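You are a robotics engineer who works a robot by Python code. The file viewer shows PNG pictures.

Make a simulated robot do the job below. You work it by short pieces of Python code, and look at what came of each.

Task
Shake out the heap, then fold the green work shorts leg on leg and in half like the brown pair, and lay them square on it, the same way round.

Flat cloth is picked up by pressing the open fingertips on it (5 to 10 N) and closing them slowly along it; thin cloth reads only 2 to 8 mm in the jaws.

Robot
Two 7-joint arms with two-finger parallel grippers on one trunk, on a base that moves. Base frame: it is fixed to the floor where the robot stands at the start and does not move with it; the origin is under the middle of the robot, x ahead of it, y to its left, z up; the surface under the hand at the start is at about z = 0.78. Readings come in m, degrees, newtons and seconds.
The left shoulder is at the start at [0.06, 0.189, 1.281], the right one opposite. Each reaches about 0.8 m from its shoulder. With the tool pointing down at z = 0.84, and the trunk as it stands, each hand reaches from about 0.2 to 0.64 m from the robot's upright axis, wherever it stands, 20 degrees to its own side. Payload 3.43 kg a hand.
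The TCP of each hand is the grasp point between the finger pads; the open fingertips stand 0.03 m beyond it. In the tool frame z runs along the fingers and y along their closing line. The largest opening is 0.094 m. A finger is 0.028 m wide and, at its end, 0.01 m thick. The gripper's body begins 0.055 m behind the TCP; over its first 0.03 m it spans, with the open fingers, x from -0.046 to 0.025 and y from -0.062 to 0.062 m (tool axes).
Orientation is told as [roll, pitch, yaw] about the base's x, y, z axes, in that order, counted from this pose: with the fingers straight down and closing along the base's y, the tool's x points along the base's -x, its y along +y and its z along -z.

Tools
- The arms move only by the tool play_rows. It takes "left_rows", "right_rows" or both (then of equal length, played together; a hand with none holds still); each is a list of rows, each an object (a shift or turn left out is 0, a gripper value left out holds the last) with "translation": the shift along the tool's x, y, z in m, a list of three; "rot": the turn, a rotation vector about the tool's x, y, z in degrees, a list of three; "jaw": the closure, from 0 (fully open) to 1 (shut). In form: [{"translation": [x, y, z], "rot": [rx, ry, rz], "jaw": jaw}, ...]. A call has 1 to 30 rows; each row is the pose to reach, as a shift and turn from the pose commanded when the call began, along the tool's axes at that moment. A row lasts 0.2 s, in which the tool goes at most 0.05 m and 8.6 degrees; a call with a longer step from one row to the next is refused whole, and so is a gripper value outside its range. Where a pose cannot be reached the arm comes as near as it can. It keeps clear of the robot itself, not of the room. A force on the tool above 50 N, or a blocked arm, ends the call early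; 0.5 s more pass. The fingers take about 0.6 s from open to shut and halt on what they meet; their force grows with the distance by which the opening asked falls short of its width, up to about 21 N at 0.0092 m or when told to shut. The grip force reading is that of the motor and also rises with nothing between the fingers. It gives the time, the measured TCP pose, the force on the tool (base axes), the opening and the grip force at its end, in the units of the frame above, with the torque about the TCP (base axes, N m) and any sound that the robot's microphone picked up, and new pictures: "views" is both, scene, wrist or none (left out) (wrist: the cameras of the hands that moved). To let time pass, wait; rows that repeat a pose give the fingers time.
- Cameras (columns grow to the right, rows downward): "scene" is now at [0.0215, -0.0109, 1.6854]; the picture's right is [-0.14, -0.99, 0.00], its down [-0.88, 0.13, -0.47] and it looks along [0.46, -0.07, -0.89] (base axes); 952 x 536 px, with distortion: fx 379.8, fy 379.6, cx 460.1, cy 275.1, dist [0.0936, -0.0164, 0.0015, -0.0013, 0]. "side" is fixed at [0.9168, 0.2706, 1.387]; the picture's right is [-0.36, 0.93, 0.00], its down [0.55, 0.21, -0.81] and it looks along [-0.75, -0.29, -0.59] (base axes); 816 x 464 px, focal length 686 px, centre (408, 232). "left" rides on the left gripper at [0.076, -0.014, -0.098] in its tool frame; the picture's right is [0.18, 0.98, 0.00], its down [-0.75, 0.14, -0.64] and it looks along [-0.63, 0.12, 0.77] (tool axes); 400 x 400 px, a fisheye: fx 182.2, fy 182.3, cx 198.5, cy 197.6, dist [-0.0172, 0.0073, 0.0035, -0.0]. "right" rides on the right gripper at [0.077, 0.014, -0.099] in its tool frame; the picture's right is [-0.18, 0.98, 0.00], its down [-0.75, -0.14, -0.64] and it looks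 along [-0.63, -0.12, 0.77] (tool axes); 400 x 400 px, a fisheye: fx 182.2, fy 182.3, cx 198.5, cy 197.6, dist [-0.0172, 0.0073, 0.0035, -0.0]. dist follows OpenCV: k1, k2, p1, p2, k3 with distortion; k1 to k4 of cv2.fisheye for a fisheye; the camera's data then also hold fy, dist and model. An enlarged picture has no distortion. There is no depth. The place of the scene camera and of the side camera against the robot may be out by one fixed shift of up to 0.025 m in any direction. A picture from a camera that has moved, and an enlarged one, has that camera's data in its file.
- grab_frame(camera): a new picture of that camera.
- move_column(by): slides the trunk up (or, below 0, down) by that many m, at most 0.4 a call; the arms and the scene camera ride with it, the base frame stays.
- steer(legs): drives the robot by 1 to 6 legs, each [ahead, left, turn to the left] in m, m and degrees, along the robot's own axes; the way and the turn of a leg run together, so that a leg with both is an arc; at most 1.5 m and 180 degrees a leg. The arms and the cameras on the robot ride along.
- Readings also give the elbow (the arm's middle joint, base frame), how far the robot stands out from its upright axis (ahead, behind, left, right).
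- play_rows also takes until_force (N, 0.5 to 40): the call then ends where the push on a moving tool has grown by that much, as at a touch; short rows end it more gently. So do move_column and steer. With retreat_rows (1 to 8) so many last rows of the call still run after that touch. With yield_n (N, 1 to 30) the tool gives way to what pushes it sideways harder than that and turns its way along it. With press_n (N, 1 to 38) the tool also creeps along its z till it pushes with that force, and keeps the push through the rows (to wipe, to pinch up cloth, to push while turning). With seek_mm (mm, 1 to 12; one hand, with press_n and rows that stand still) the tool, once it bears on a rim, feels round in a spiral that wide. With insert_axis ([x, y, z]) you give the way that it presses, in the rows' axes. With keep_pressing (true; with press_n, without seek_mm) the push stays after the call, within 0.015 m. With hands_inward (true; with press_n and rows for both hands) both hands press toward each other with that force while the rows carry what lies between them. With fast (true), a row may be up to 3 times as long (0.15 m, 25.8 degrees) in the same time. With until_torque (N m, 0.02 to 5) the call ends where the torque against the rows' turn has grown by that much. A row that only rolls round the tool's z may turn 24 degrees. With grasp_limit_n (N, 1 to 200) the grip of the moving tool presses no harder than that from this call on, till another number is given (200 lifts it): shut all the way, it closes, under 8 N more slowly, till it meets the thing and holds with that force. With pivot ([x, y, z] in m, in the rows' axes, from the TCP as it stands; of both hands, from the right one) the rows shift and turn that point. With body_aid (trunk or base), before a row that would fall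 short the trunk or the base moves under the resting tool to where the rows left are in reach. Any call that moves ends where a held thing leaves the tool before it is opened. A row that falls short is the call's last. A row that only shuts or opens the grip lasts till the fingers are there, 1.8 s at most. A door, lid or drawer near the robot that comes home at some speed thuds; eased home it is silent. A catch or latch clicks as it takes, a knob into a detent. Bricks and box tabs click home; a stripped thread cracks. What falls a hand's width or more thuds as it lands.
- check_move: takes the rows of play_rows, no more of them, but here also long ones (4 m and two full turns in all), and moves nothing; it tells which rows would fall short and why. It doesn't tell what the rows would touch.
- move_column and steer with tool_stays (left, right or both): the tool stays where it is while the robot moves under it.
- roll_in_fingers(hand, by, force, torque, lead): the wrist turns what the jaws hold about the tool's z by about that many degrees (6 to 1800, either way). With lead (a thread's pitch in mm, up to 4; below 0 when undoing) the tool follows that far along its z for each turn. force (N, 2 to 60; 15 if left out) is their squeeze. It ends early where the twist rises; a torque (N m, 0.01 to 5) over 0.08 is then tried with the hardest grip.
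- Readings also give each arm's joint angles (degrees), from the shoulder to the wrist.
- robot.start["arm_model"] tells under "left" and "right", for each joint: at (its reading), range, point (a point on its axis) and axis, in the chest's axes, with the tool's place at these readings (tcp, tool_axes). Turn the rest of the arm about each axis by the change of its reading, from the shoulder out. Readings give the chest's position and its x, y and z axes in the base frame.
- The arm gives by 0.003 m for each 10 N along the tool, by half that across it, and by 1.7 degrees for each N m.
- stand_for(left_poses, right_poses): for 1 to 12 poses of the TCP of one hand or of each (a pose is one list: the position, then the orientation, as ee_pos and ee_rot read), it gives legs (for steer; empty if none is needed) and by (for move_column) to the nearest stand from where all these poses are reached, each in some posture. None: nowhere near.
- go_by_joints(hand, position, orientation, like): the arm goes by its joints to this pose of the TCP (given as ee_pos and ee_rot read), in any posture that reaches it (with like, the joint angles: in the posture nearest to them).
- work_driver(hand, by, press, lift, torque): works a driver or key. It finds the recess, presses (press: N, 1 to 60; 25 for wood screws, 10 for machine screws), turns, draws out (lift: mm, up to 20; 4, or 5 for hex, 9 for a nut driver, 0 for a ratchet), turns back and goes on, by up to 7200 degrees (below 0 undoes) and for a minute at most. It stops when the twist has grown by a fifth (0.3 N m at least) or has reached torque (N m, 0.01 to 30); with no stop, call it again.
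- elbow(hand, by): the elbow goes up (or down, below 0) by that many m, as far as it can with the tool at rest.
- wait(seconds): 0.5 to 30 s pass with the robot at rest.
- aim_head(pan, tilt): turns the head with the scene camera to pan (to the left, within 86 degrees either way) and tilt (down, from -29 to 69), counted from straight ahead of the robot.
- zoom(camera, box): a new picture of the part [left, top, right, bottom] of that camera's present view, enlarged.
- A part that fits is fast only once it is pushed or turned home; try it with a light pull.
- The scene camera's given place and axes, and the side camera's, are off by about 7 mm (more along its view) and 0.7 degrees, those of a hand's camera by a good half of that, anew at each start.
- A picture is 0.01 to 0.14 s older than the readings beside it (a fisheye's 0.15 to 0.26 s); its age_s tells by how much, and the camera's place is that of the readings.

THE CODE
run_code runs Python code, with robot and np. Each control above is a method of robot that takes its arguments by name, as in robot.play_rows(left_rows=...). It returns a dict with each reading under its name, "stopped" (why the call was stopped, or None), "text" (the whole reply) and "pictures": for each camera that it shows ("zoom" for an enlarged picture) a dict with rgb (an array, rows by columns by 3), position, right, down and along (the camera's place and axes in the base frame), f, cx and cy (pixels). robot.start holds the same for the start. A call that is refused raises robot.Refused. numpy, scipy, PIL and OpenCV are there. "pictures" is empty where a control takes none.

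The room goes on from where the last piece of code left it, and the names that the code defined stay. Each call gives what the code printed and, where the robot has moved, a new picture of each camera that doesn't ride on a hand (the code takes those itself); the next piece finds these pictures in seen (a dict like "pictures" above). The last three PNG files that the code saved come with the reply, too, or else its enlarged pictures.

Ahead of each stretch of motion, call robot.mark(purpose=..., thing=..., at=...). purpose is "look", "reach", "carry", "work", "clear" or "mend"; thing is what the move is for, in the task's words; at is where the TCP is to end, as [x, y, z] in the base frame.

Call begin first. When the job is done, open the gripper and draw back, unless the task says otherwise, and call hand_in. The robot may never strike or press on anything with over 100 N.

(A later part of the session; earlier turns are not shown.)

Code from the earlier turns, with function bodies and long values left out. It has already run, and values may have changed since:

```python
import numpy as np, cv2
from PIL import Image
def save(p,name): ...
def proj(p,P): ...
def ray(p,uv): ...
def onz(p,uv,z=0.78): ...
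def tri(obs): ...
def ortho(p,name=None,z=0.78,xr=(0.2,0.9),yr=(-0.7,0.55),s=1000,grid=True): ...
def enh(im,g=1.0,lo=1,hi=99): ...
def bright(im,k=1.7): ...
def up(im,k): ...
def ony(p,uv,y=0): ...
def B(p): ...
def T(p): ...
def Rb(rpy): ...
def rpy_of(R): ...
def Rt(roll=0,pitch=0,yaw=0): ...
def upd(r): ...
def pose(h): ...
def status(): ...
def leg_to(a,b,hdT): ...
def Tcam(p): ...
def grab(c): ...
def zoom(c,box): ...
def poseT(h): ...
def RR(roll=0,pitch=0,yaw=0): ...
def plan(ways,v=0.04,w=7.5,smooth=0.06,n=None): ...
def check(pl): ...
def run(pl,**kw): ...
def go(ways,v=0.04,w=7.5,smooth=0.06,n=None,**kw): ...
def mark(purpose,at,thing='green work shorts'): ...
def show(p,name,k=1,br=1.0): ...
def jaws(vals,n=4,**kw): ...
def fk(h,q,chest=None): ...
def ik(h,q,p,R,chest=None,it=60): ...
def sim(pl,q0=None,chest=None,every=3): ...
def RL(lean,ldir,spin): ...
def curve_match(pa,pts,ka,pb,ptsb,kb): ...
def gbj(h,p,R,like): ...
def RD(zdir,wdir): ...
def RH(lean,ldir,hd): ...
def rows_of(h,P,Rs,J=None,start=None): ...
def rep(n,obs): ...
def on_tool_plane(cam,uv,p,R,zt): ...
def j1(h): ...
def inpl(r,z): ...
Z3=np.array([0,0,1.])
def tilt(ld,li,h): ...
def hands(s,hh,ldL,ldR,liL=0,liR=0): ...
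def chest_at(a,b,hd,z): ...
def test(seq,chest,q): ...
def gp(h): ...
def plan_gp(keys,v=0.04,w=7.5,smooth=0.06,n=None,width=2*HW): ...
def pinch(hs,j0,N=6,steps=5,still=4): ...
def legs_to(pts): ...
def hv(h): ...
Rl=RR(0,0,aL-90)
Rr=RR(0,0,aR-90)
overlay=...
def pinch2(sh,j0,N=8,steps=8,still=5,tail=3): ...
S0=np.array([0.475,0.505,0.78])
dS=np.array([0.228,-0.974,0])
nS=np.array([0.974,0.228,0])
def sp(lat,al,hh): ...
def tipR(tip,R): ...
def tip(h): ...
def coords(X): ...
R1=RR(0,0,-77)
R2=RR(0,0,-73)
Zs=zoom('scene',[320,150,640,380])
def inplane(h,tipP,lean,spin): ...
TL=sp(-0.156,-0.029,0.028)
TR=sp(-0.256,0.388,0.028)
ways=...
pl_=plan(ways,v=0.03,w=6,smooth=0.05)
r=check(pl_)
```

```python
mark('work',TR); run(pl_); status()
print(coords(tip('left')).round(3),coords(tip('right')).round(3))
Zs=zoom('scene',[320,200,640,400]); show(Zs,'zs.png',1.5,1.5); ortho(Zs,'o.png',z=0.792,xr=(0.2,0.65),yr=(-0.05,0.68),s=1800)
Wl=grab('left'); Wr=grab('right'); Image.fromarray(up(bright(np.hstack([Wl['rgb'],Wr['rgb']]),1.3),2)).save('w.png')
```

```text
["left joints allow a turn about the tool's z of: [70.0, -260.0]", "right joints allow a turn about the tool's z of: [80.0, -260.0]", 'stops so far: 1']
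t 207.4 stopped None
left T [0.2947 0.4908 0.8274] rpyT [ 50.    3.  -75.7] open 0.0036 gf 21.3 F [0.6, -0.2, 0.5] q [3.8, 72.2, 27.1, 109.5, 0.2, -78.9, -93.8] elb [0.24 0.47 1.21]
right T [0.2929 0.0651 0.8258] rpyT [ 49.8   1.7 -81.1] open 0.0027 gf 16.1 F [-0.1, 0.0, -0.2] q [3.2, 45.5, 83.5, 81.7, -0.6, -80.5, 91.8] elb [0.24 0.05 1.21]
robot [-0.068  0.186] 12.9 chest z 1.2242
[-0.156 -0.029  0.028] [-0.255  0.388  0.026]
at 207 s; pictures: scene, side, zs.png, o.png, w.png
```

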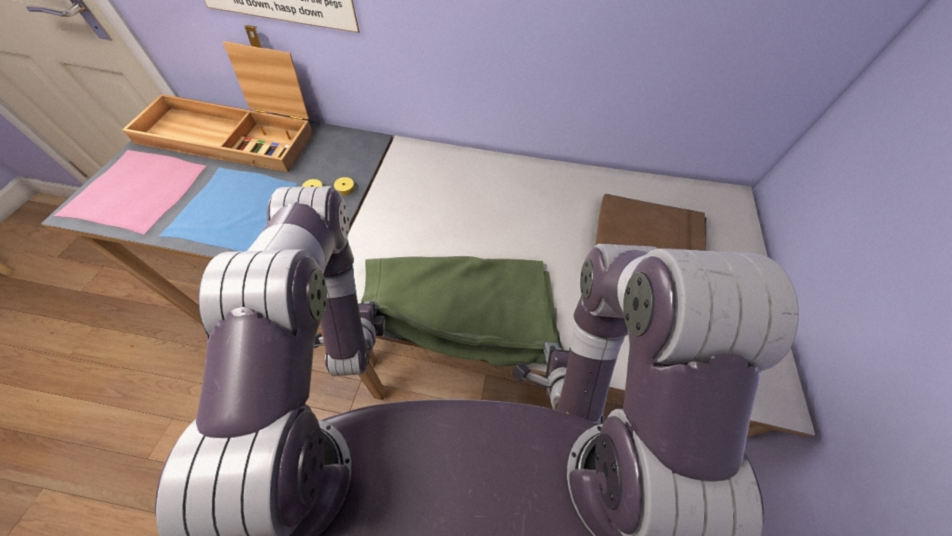

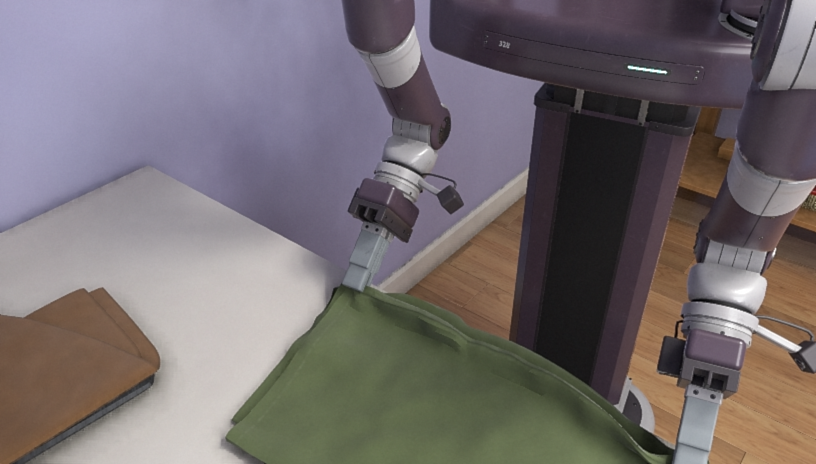

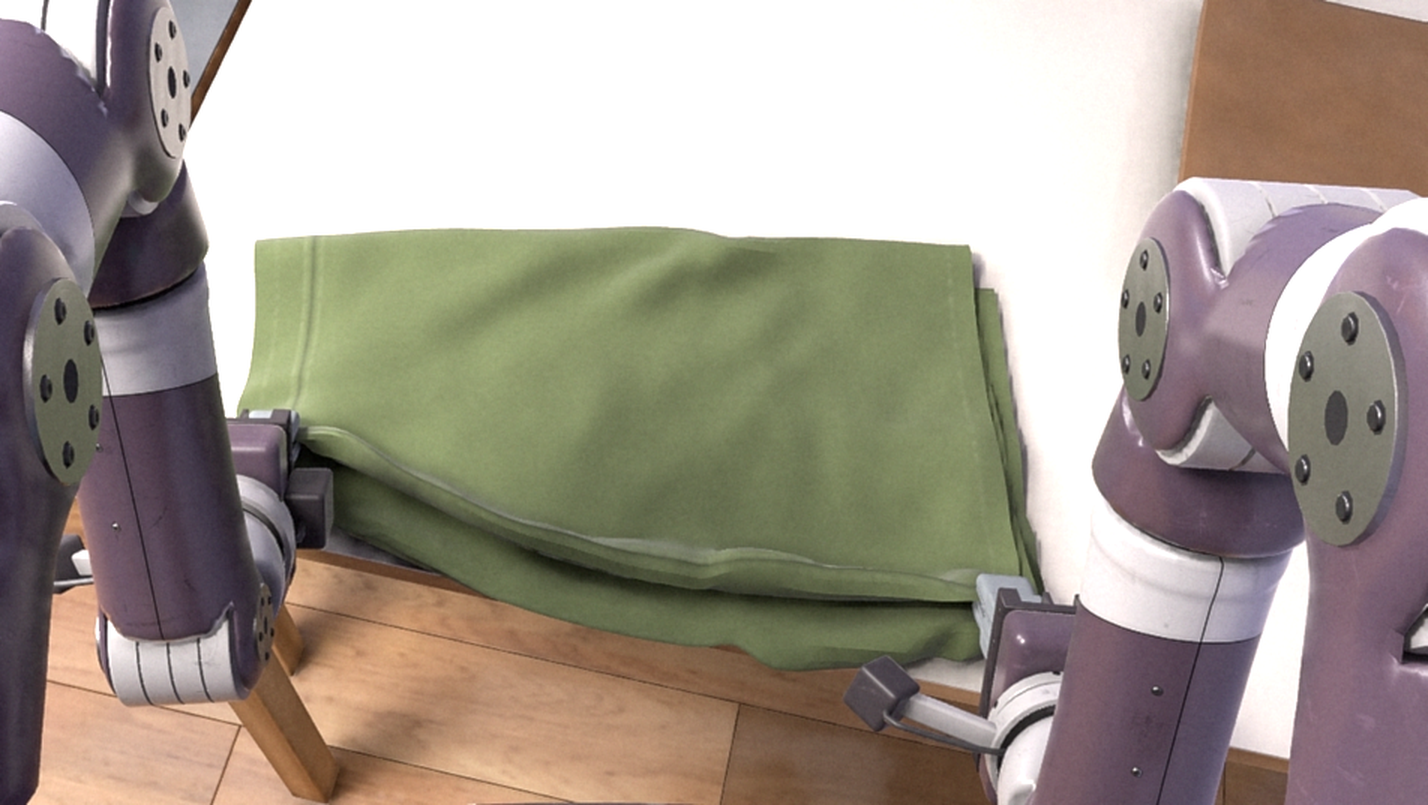

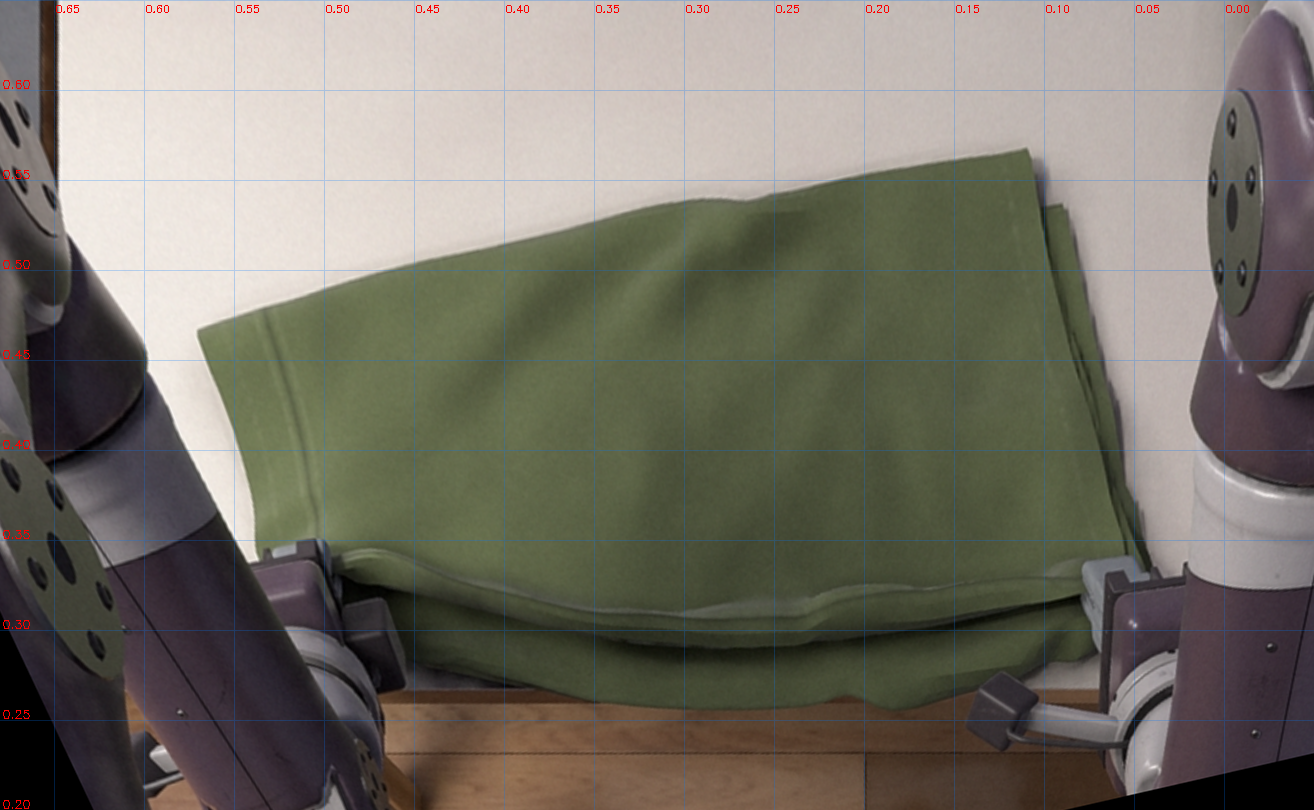

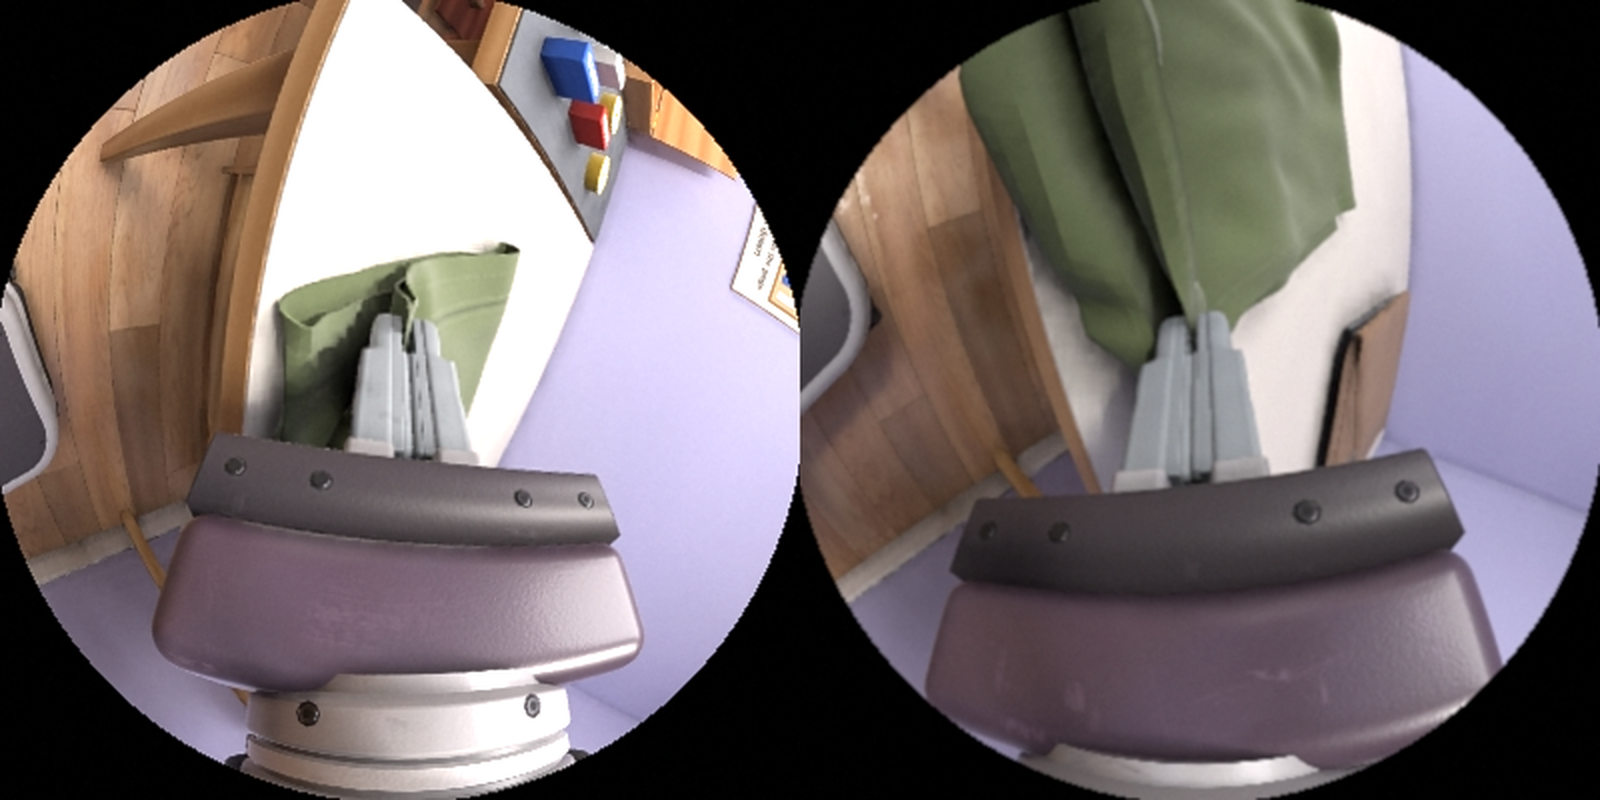

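```python
TL=sp(-0.170,-0.029,0.024); TR=sp(-0.281,0.398,0.022)
mark('work',TR)
go({'left':[inplane('left',TL,52,-77)],'right':[inplane('right',TR,50,-82)]},v=0.012); status()
Zs=zoom('scene',[320,200,640,400]); ortho(Zs,'o.png',z=0.792,xr=(0.2,0.65),yr=(-0.05,0.68),s=1800)
Wl=grab('left'); Wr=grab('right'); Image.fromarray(up(bright(np.hstack([Wl['rgb'],Wr['rgb']]),1.3),2)).save('w.png')
```

```text
["left joints allow a turn about the tool's z of: [70.0, -260.0]", "right joints allow a turn about the tool's z of: [80.0, -260.0]", 'stops so far: 1']
t 209.1 stopped None
left T [0.28   0.4877 0.8223] rpyT [ 51.7   2.9 -75.7] open 0.0036 gf 20.5 F [-0.2, -0.5, 0.9] q [4.4, 73.9, 29.3, 109.1, -0.4, -84.2, -93.9] elb [0.23 0.48 1.2 ]
right T [0.2695 0.051  0.8216] rpyT [ 50.2  -0.2 -82.2] open 0.0027 gf 16.3 F [0.9, 0.9, -0.1] q [5.0, 52.2, 80.0, 85.7, 0.1, -88.2, 89.8] elb [0.25 0.05 1.19]
robot [-0.068  0.186] 12.9 chest z 1.2229
at 209 s; pictures: scene, side, o.png, w.png
```

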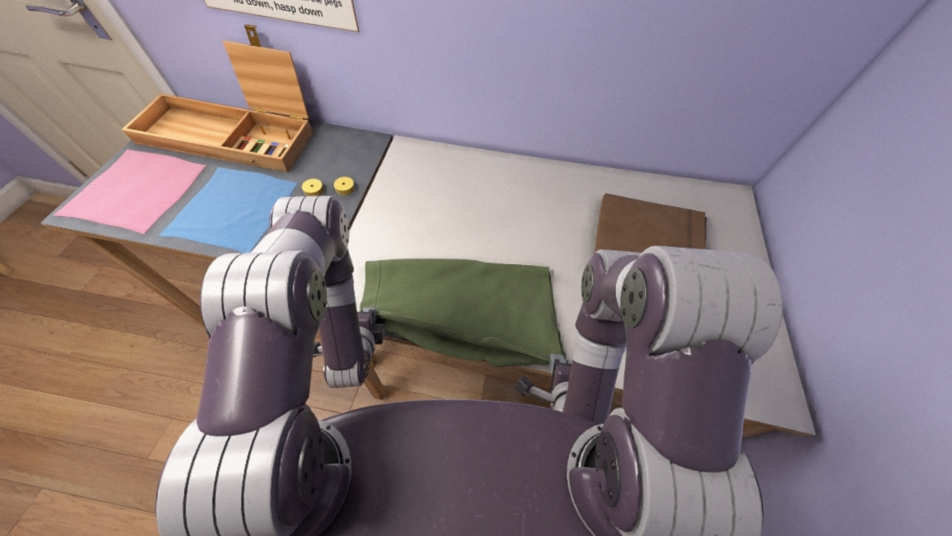

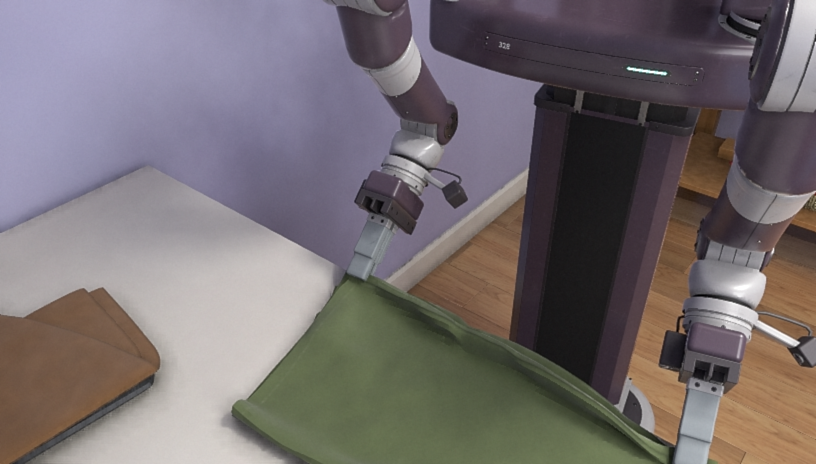

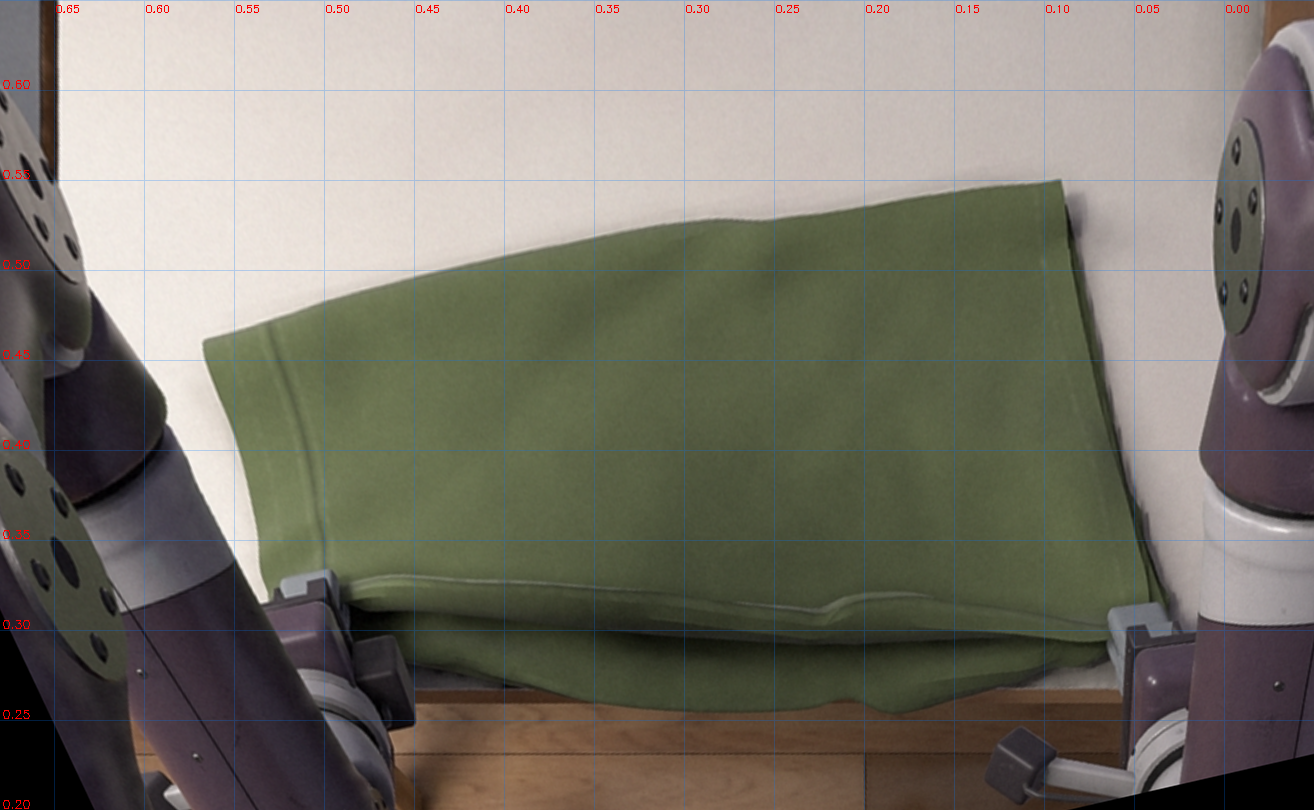

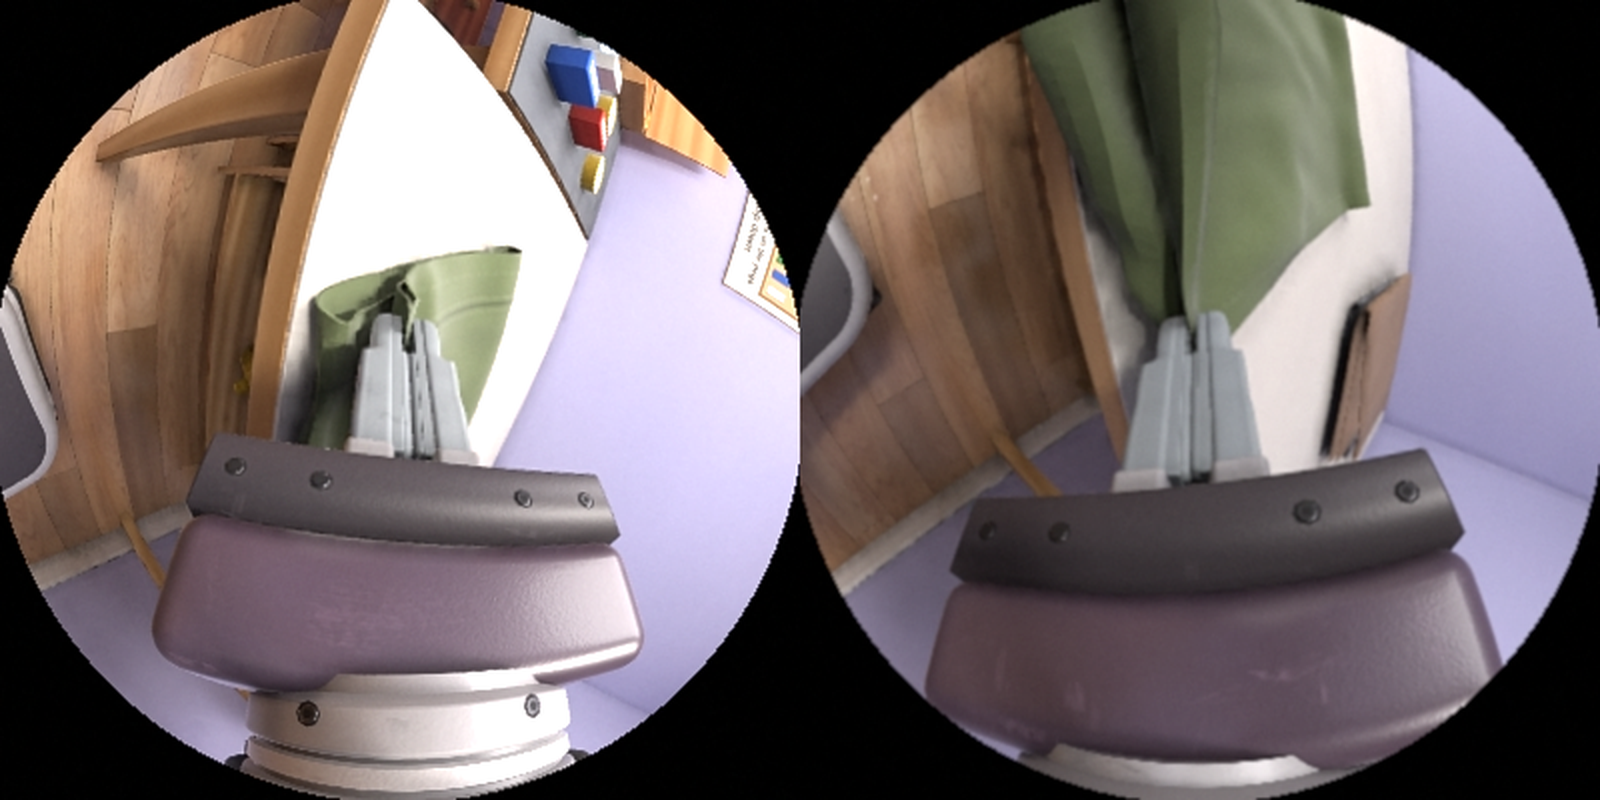

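```python
pL,RL_=poseT('left'); pR,RR_=poseT('right')
def wp(h,tipP,lean,spin,j): a=inplane(h,tipP,lean,spin); return (a[0],a[1],j)
tl,tr=tip('left'),tip('right')
ways={'left':[(pL-0.035*RL_[:,2]-0.004*nS,RL_,0.78),wp('left',tl-0.035*nS+0.09*Z3,30,-77,0.3),wp('left',np.array([0.34,0.56,0.96]),0,-70,0.0)],
      'right':[(pR-0.035*RR_[:,2]-0.004*nS,RR_,0.78),wp('right',tr-0.03*nS+0.09*Z3,28,-82,0.3),wp('right',np.array([0.34,0.02,0.96]),0,-70,0.0)]}
pl_=plan(ways,v=0.03,w=8,smooth=0.03); sim(pl_,every=3); r=check(pl_)
```

```text
left 0 [  5.  73.  30. 111.  -1. -86. -94.] err 0.000 dq 2 elb [0.23 0.48 1.2 ]
left 3 [  5.  52.  24. 130.  -0. -62. -94.] err 0.000 dq 15 elb [0.22 0.47 1.32]
left 6 [  8.  44.   6. 125.  -3. -10. -91.] err 0.000 dq 17 elb [0.18 0.48 1.42]
left 9 [ 11.  52.  -7. 105.   0.  31. -94.] err 0.000 dq 8 elb [0.19 0.49 1.41]
right 0 [  5.  51.  81.  88.   0. -90.  90.] err 0.000 dq 2 elb [0.25 0.05 1.19]
right 3 [  6.  28.  69. 118.  -0. -68.  89.] err 0.000 dq 13 elb [0.26 0.05 1.31]
right 6 [ 11.  19.  41. 127.  -6. -21.  83.] err 0.000 dq 16 elb [0.24 0.02 1.42]
right 8 [ 12.  41.  -5. 138.   9.   3.  63.] err 0.000 dq 38 elb [0.26 0.02 1.45]
right 9 [ 13.  42.  -8. 135.  -0.  11.  70.] err 0.000 dq 9 elb [0.25 0.02 1.45]
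right hand would fall short: row 2, 3, 4, 5, 6, 7, 8, 9, 10 (row 2: the arm would meet the robot's body; short by 0.009 m and 0.0 degrees; another posture of the arm reaches the last pose; with body_aid the robot looks for a place from which the rows are in reach)
at 209 s; pictures: scene, side
```

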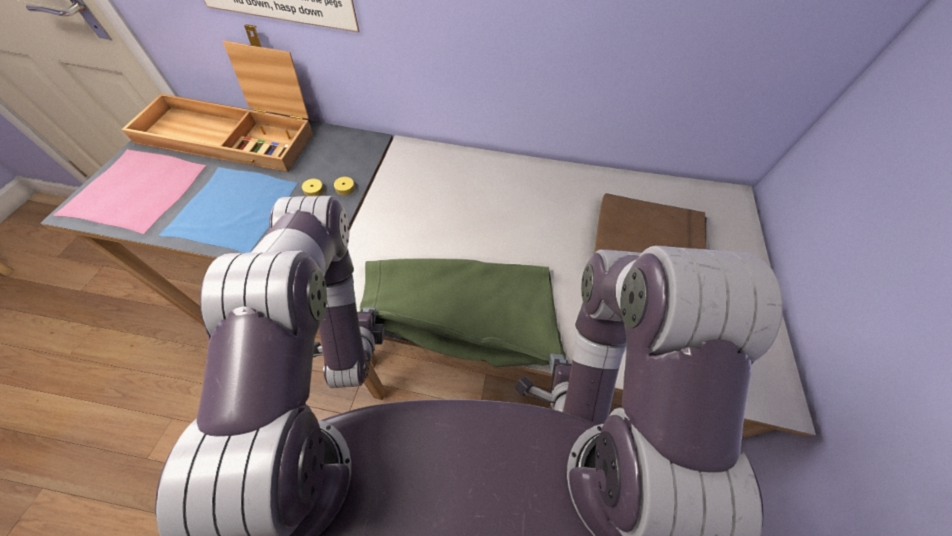

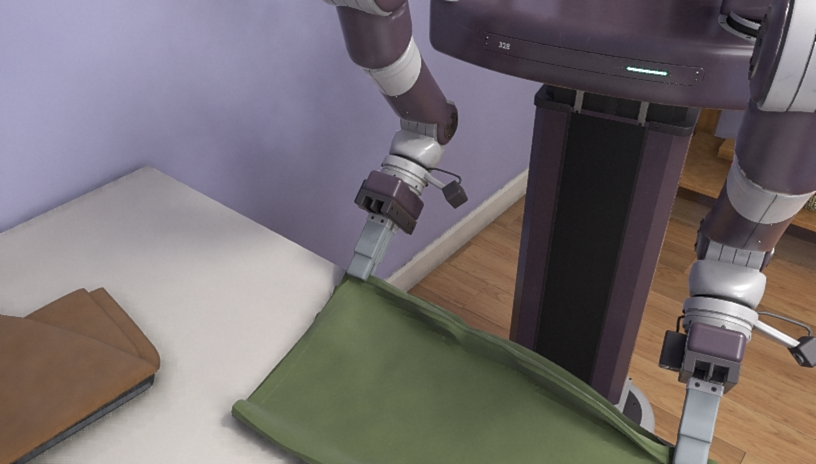

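```python
mark('clear',tr-0.06*nS+0.03*Z3)
upd(robot.play_rows(left_rows=[{'jaw':0.77}],right_rows=[{'jaw':0.77}]))
r=upd(robot.steer(legs=[[-0.06,0,0]])); status()
Zs=zoom('scene',[320,190,640,390]); ortho(Zs,'o.png',z=0.792,xr=(0.2,0.65),yr=(-0.05,0.68),s=1800); show(Zs,'zs.png',1.5,1.5)
```

```text
t 211.9 stopped None
left T [0.2199 0.4743 0.8234] rpyT [ 51.8   2.9 -75.7] open 0.0216 gf 0.0 F [0.3, -0.2, -0.1] q [4.4, 73.9, 29.3, 109.2, -0.5, -84.2, -93.9] elb [0.18 0.46 1.2 ]
right T [0.2095 0.0364 0.8225] rpyT [ 50.3  -0.7 -82.2] open 0.0219 gf 0.2 F [-0.2, 0.0, -0.4] q [4.9, 53.5, 78.1, 87.3, 0.4, -89.1, 89.5] elb [0.19 0.04 1.19]
robot [-0.126  0.179] 12.8 chest z 1.2228
at 212 s; pictures: scene, side, o.png, zs.png
```

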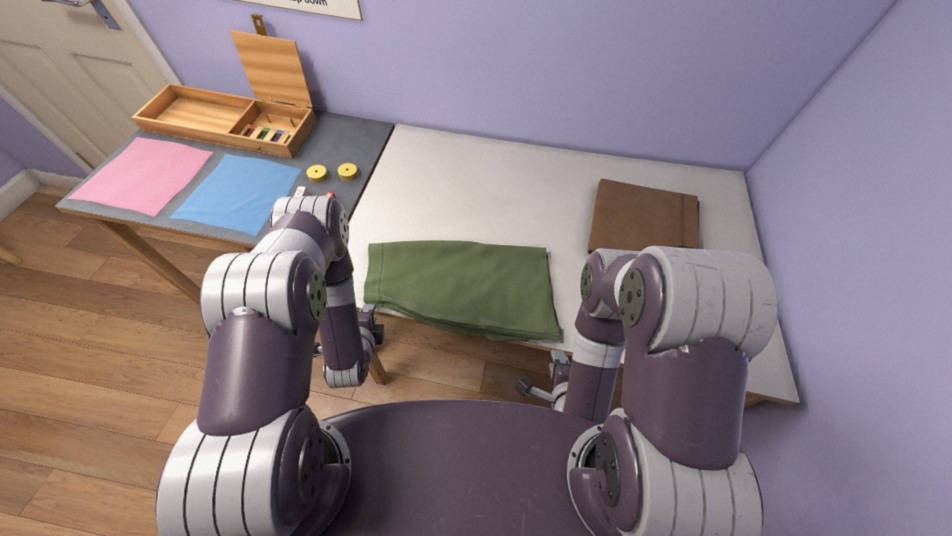

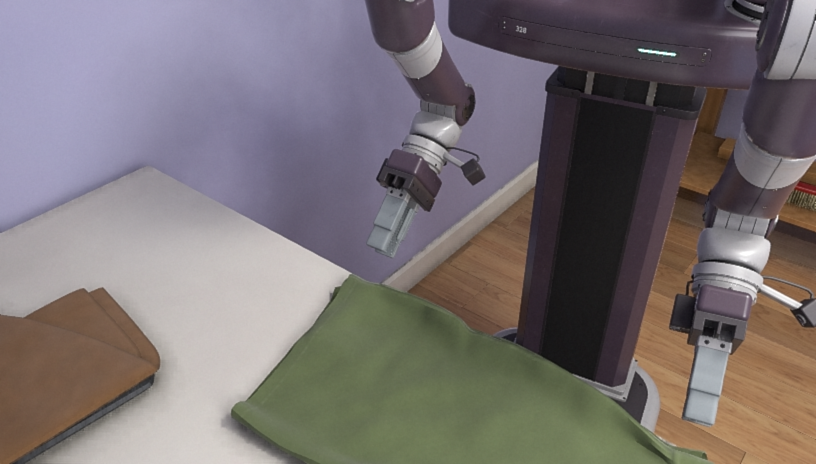

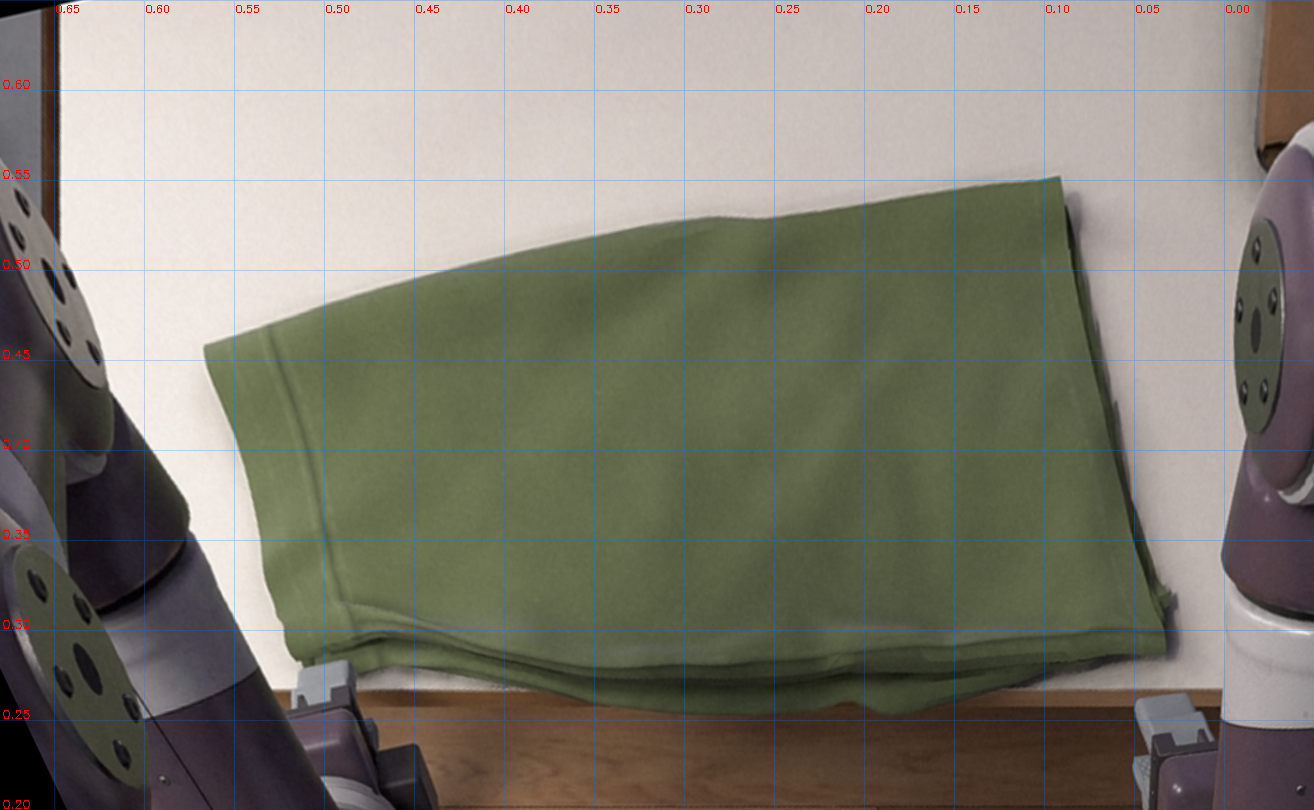

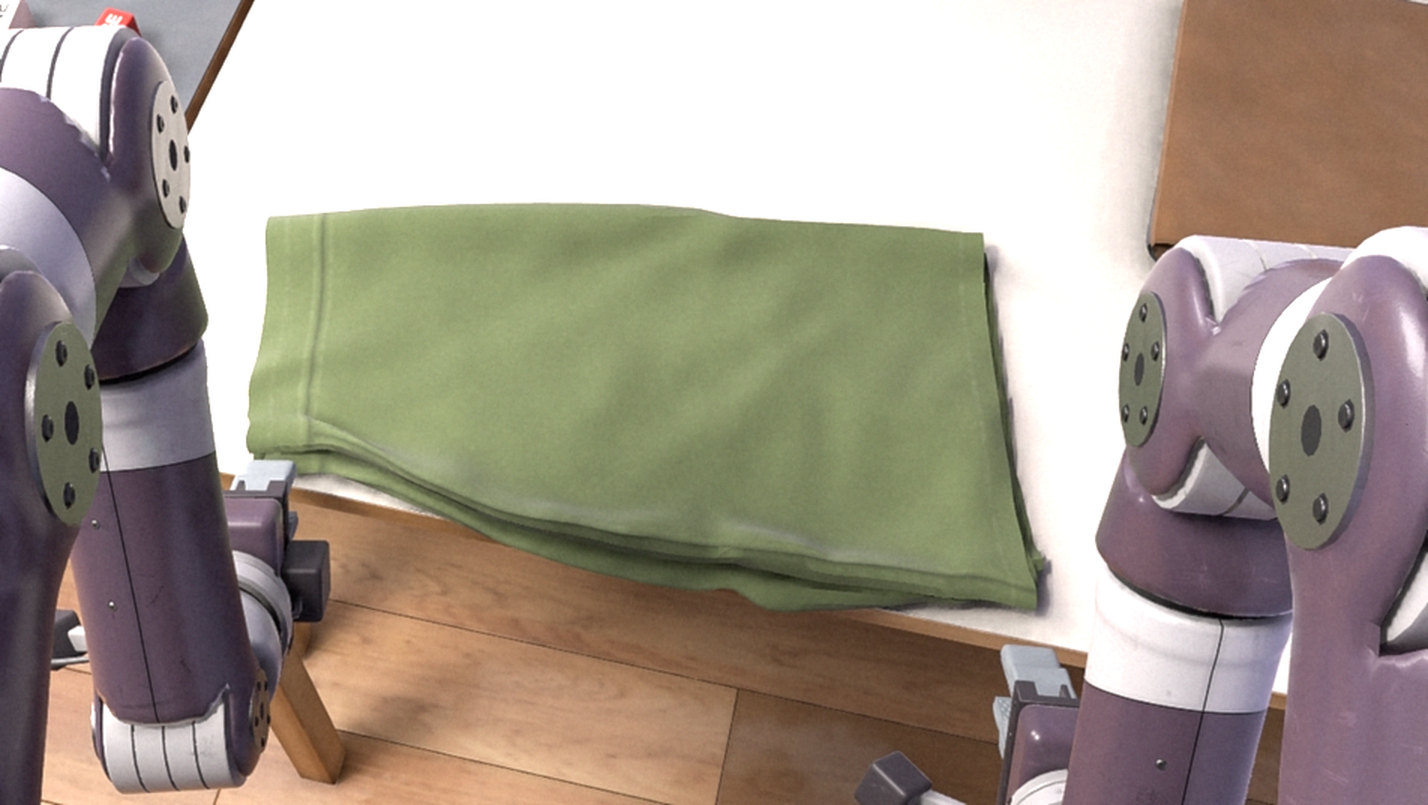

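```python
tl,tr=tip('left'),tip('right')
def radial(h,r,z):
    s=j1(h); t=tip(h); u=(t-s)[:2]; u/=np.linalg.norm(u); return np.r_[s[:2]+r*u,z]
ways={'left':[wp('left',radial('left',0.37,0.86),32,-77,0.5),wp('left',radial('left',0.40,0.92),0,-55,0.0),(np.array([0.17,0.62,0.97]),RR(0,0,-20),0.0)],
      'right':[wp('right',radial('right',0.29,0.85),30,-70,0.5),wp('right',radial('right',0.37,0.90),0,-35,0.25),(np.array([0.33,0.12,0.94]),RR(0,0,14),0.25)]}
pl_=plan(ways,v=0.04,w=8,smooth=0.03); sim(pl_,every=4); r=check(pl_)
if 'every row' in r['text']:
    mark('reach',[0.38,0.51,0.81]); run(pl_); status()
```

```text
left 0 [  4.  70.  28. 112.  -0. -79. -94.] err 0.000 dq 5 elb [0.18 0.46 1.22]
left 4 [  3.  51.  13. 123.   3. -30. -90.] err 0.000 dq 12 elb [0.16 0.45 1.36]
left 7 [  4.  58. -14. 123. -11.   6. -65.] err 0.000 dq 30 elb [0.15 0.45 1.4 ]
left 8 [  4.  59. -15. 118.  -1.  17. -72.] err 0.000 dq 11 elb [0.15 0.45 1.4 ]
left 12 [ 18.  55. -15. 122.  -0.  18. -65.] err 0.000 dq 4 elb [0.11 0.51 1.41]
left 15 [ 28.  54. -16. 123.  -0.  19. -61.] err 0.000 dq 2 elb [0.08 0.54 1.42]
right 0 [  5.  49.  76.  92.  -0. -84.  87.] err 0.000 dq 5 elb [0.2  0.03 1.21]
right 4 [  7.  30.  51. 110.  -4. -33.  70.] err 0.000 dq 12 elb [0.21 0.03 1.35]
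right 7 [  6.  49.   6. 120. -35.  -3.  85.] err 0.000 dq 34 elb [0.24 0.04 1.39]
right 8 [  5.  59. -13. 123.   2.   9.  42.] err 0.000 dq 43 elb [0.24 0.04 1.39]
right 12 [ -1.  59. -15. 121.  -0.  14.  20.] err 0.000 dq 6 elb [0.24 0.07 1.39]
right 15 [ -5.  59. -15. 121.  -0.  16.   4.] err 0.000 dq 3 elb [0.23 0.09 1.4 ]
left hand would fall short: row 8, 9, 10, 11, 12, 13, 14, 15, 16 (row 8: the arm can't take that pose from this posture; short by 0.009 m and 5.0 degrees; another posture of the arm reaches the last pose; with body_aid the robot looks for a place from which the rows are in reach)
right hand would fall short: row 9, 10, 11, 12, 13, 14, 15, 16 (row 9: the arm can't take that pose from this posture; short by 0.016 m and 7.0 degrees; another posture of the arm reaches the last pose; with body_aid the robot looks for a place from which the rows are in reach)
at 212 s; pictures: scene, side
```

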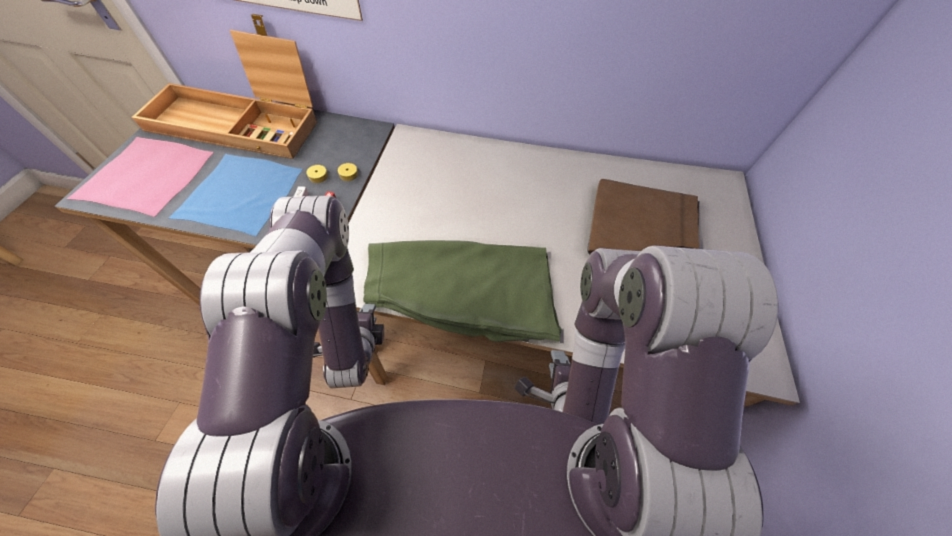

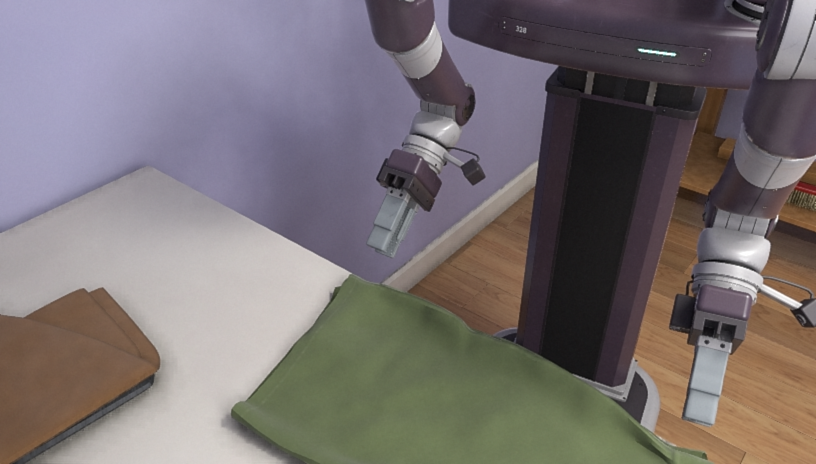

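```python
ways={'left':[wp('left',radial('left',0.37,0.86),32,-77,0.5),wp('left',radial('left',0.41,0.91),0,-77,0.0),(np.array([0.17,0.62,0.97]),RR(0,0,-40),0.0)],
      'right':[wp('right',radial('right',0.29,0.85),30,-82,0.5),wp('right',radial('right',0.39,0.89),0,-82,0.25),(np.array([0.34,0.13,0.94]),RR(0,0,-5),0.25)]}
pl_=plan(ways,v=0.04,w=8.3,smooth=0.03); sim(pl_,every=4); r=check(pl_)
if 'every row' in r['text']:
    mark('reach',[0.38,0.51,0.81]); run(pl_); status()
    r=upd(robot.steer(legs=legs_to([(0.09,0.27,14)]))); status()
    Zs=zoom('scene',[320,250,640,420]); ortho(Zs,'o.png',z=0.792,xr=(0.2,0.65),yr=(-0.05,0.68),s=1800)
```

```text
left 0 [  4.  70.  28. 113.  -0. -78. -94.] err 0.000 dq 6 elb [0.18 0.46 1.22]
left 4 [  4.  50.   8. 118.  -0. -13. -94.] err 0.000 dq 18 elb [0.15 0.45 1.38]
left 8 [  9.  52.   0. 108.   0.  20. -91.] err 0.000 dq 2 elb [0.14 0.47 1.39]
left 12 [ 19.  48.   1. 113.  -0.  19. -85.] err 0.000 dq 3 elb [0.11 0.51 1.41]
left 16 [ 28.  46.   1. 114.  -0.  19. -81.] err 0.000 dq 1 elb [0.08 0.54 1.42]
right 0 [  5.  48.  75.  93.   0. -83.  90.] err 0.000 dq 6 elb [0.2  0.04 1.21]
right 4 [  5.  32.  43. 105.   0. -15.  89.] err 0.000 dq 18 elb [0.21 0.04 1.37]
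right 8 [ 3. 40. 29. 91. -0. 20. 76.] err 0.000 dq 7 elb [0.23 0.05 1.37]
right 12 [-2. 38. 29. 92. -0. 21. 48.] err 0.000 dq 7 elb [0.22 0.07 1.38]
right 16 [-6. 38. 28. 92. -0. 22. 24.] err 0.000 dq 4 elb [0.21 0.09 1.38]
every row is in reach
["left joints allow a turn about the tool's z of: [90.0, -250.0]", "right joints allow a turn about the tool's z of: [140.0, -190.0]", 'stops so far: 1']
t 216.6 stopped None
left T [0.1716 0.621  0.9688] rpyT [ -0.1  -0.1 -40. ] open 0.0939 gf 0.1 F [0.3, 0.2, 0.7] q [28.6, 43.4, 5.5, 112.1, 0.2, 18.9, -81.5] elb [0.08 0.54 1.42]
right T [0.3415 0.1312 0.9394] rpyT [-0.3  0.2 -5.1] open 0.0708 gf 0.1 F [0.1, -0.3, -0.1] q [-6.1, 41.5, 21.0, 97.4, -0.4, 20.3, 24.3] elb [0.22 0.09 1.39]
robot [-0.126  0.179] 12.9 chest z 1.2257
t 218.9 stopped None
left T [0.3849 0.714  0.9685] rpyT [ -0.1   0.  -39.2] open 0.0939 gf 0.0 F [0.1, -0.2, 0.7] q [28.4, 43.4, 5.5, 112.1, 0.2, 19.0, -81.4] elb [0.29 0.63 1.42]
right T [0.5605 0.2267 0.9391] rpyT [-0.3  0.3 -4.3] open 0.0708 gf 0.0 F [0.0, 0.0, -0.1] q [-6.0, 41.4, 21.1, 97.5, -0.4, 20.3, 24.2] elb [0.44 0.18 1.39]
robot [0.093 0.266] 13.7 chest z 1.2257
at 219 s; pictures: scene, side, o.png
```

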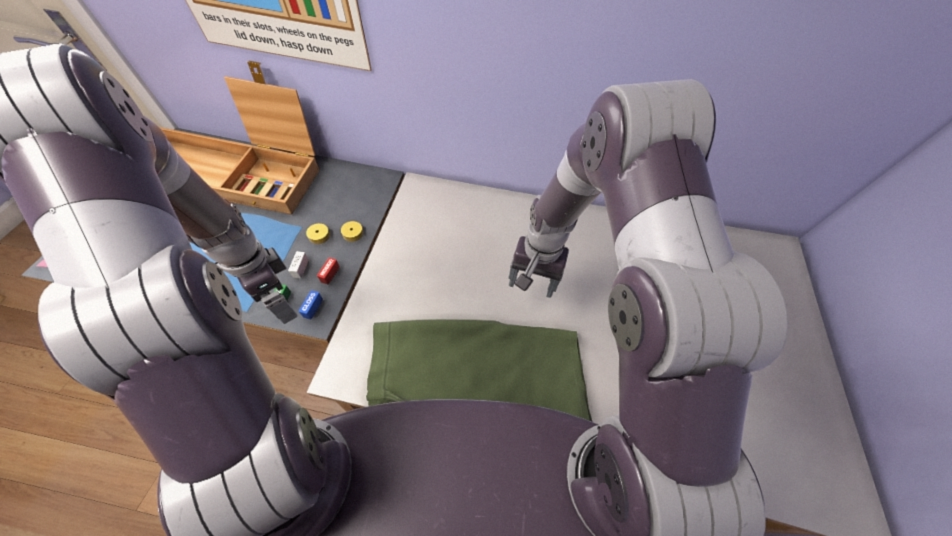

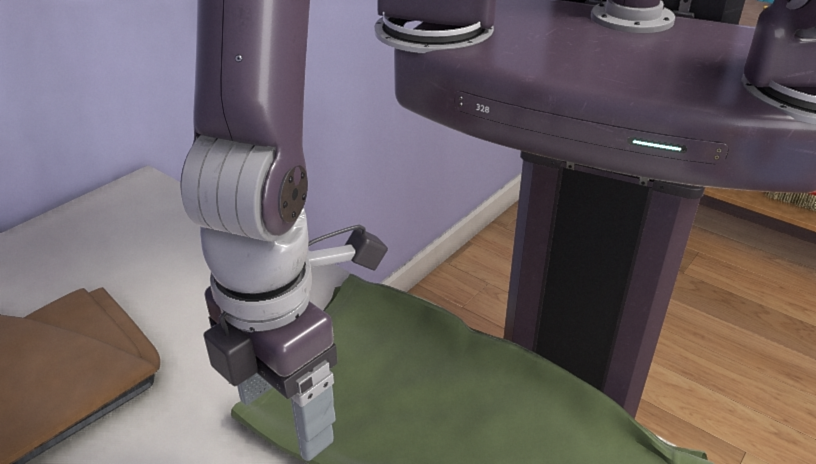

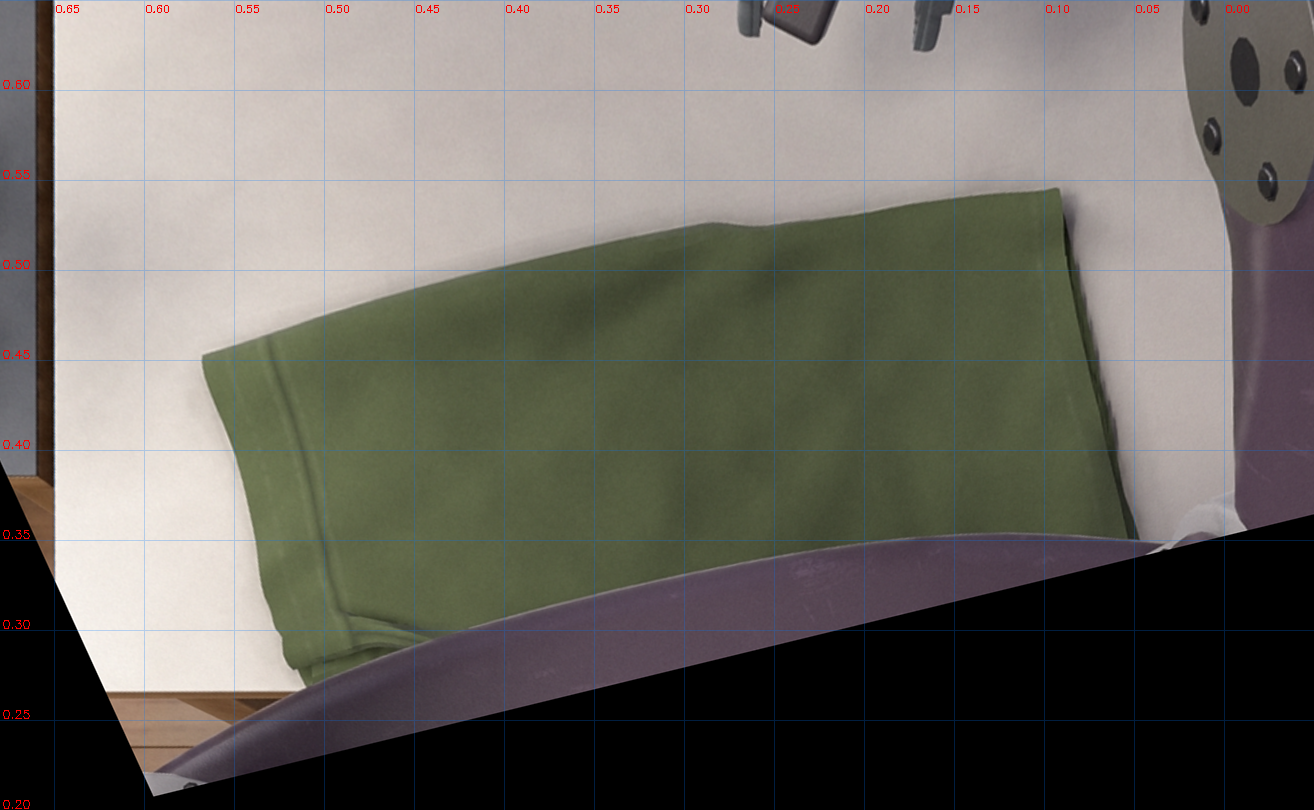

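```python
O=np.array([0.455,0.567,0.78]); dH=hv(-76); nH=hv(14)
def hp(lat,al,hh): return O+lat*nH+al*dH+hh*Z3
OP=0.078; j0=1-OP/0.094; LIN=0.056
E=np.array([0.366,0.541,0]); P=E+dH*(LIN-OP/2); Rw=RL(2,-76,14)
print(Rw@np.array([0,0.04,0.03]),Rw@np.array([0,-0.04,0.03]))
pl_=plan({'right':[(P+[0.02,-0.04,0.90],Rw,j0),(P+[0,0,0.836],Rw,j0)]},v=0.04); r=check(pl_)
if 'every row' in r['text']:
    mark('reach',P+[0,0,0.813]); run(pl_); status()
    Zr=zoom('right',[110,50,290,230]); Image.fromarray(overlay(Zr,'right',OP,k=2.5,z=0.786)).save('w.png')
    Wl=grab('left'); uv=proj(Wl,[0.366,0.541,0.79]); print(uv); Zl=zoom('left',[max(0,uv[0]-60),max(0,uv[1]-60),uv[0]+60,uv[1]+60]); show(Zl,'zl.png',2.5,1.4)
```

```text
[-0.00941769  0.0377723  -0.0313777 ] [ 0.00992427 -0.03980407 -0.02858574]
every row is in reach
["right joints allow a turn about the tool's z of: [110.0, -220.0]", 'stops so far: 1']
t 221.8 stopped None
left T [0.384  0.7139 0.9688] rpyT [ -0.1  -0.1 -39.1] open 0.0939 gf 0.0 F [-0.4, 0.0, 0.8] q [28.3, 43.3, 5.5, 112.1, 0.1, 19.0, -81.1] elb [0.29 0.63 1.42]
right T [0.3692 0.5243 0.8358] rpyT [-2.1 -0.1 14. ] open 0.0777 gf 0.0 F [0.0, -0.2, -0.2] q [-54.8, 68.5, 15.8, 67.9, -2.7, 29.2, 56.7] elb [0.31 0.38 1.26]
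robot [0.093 0.266] 13.7 chest z 1.2257
[111.67345666 161.0186661 ]
at 222 s; pictures: scene, side, w.png, zl.png
```

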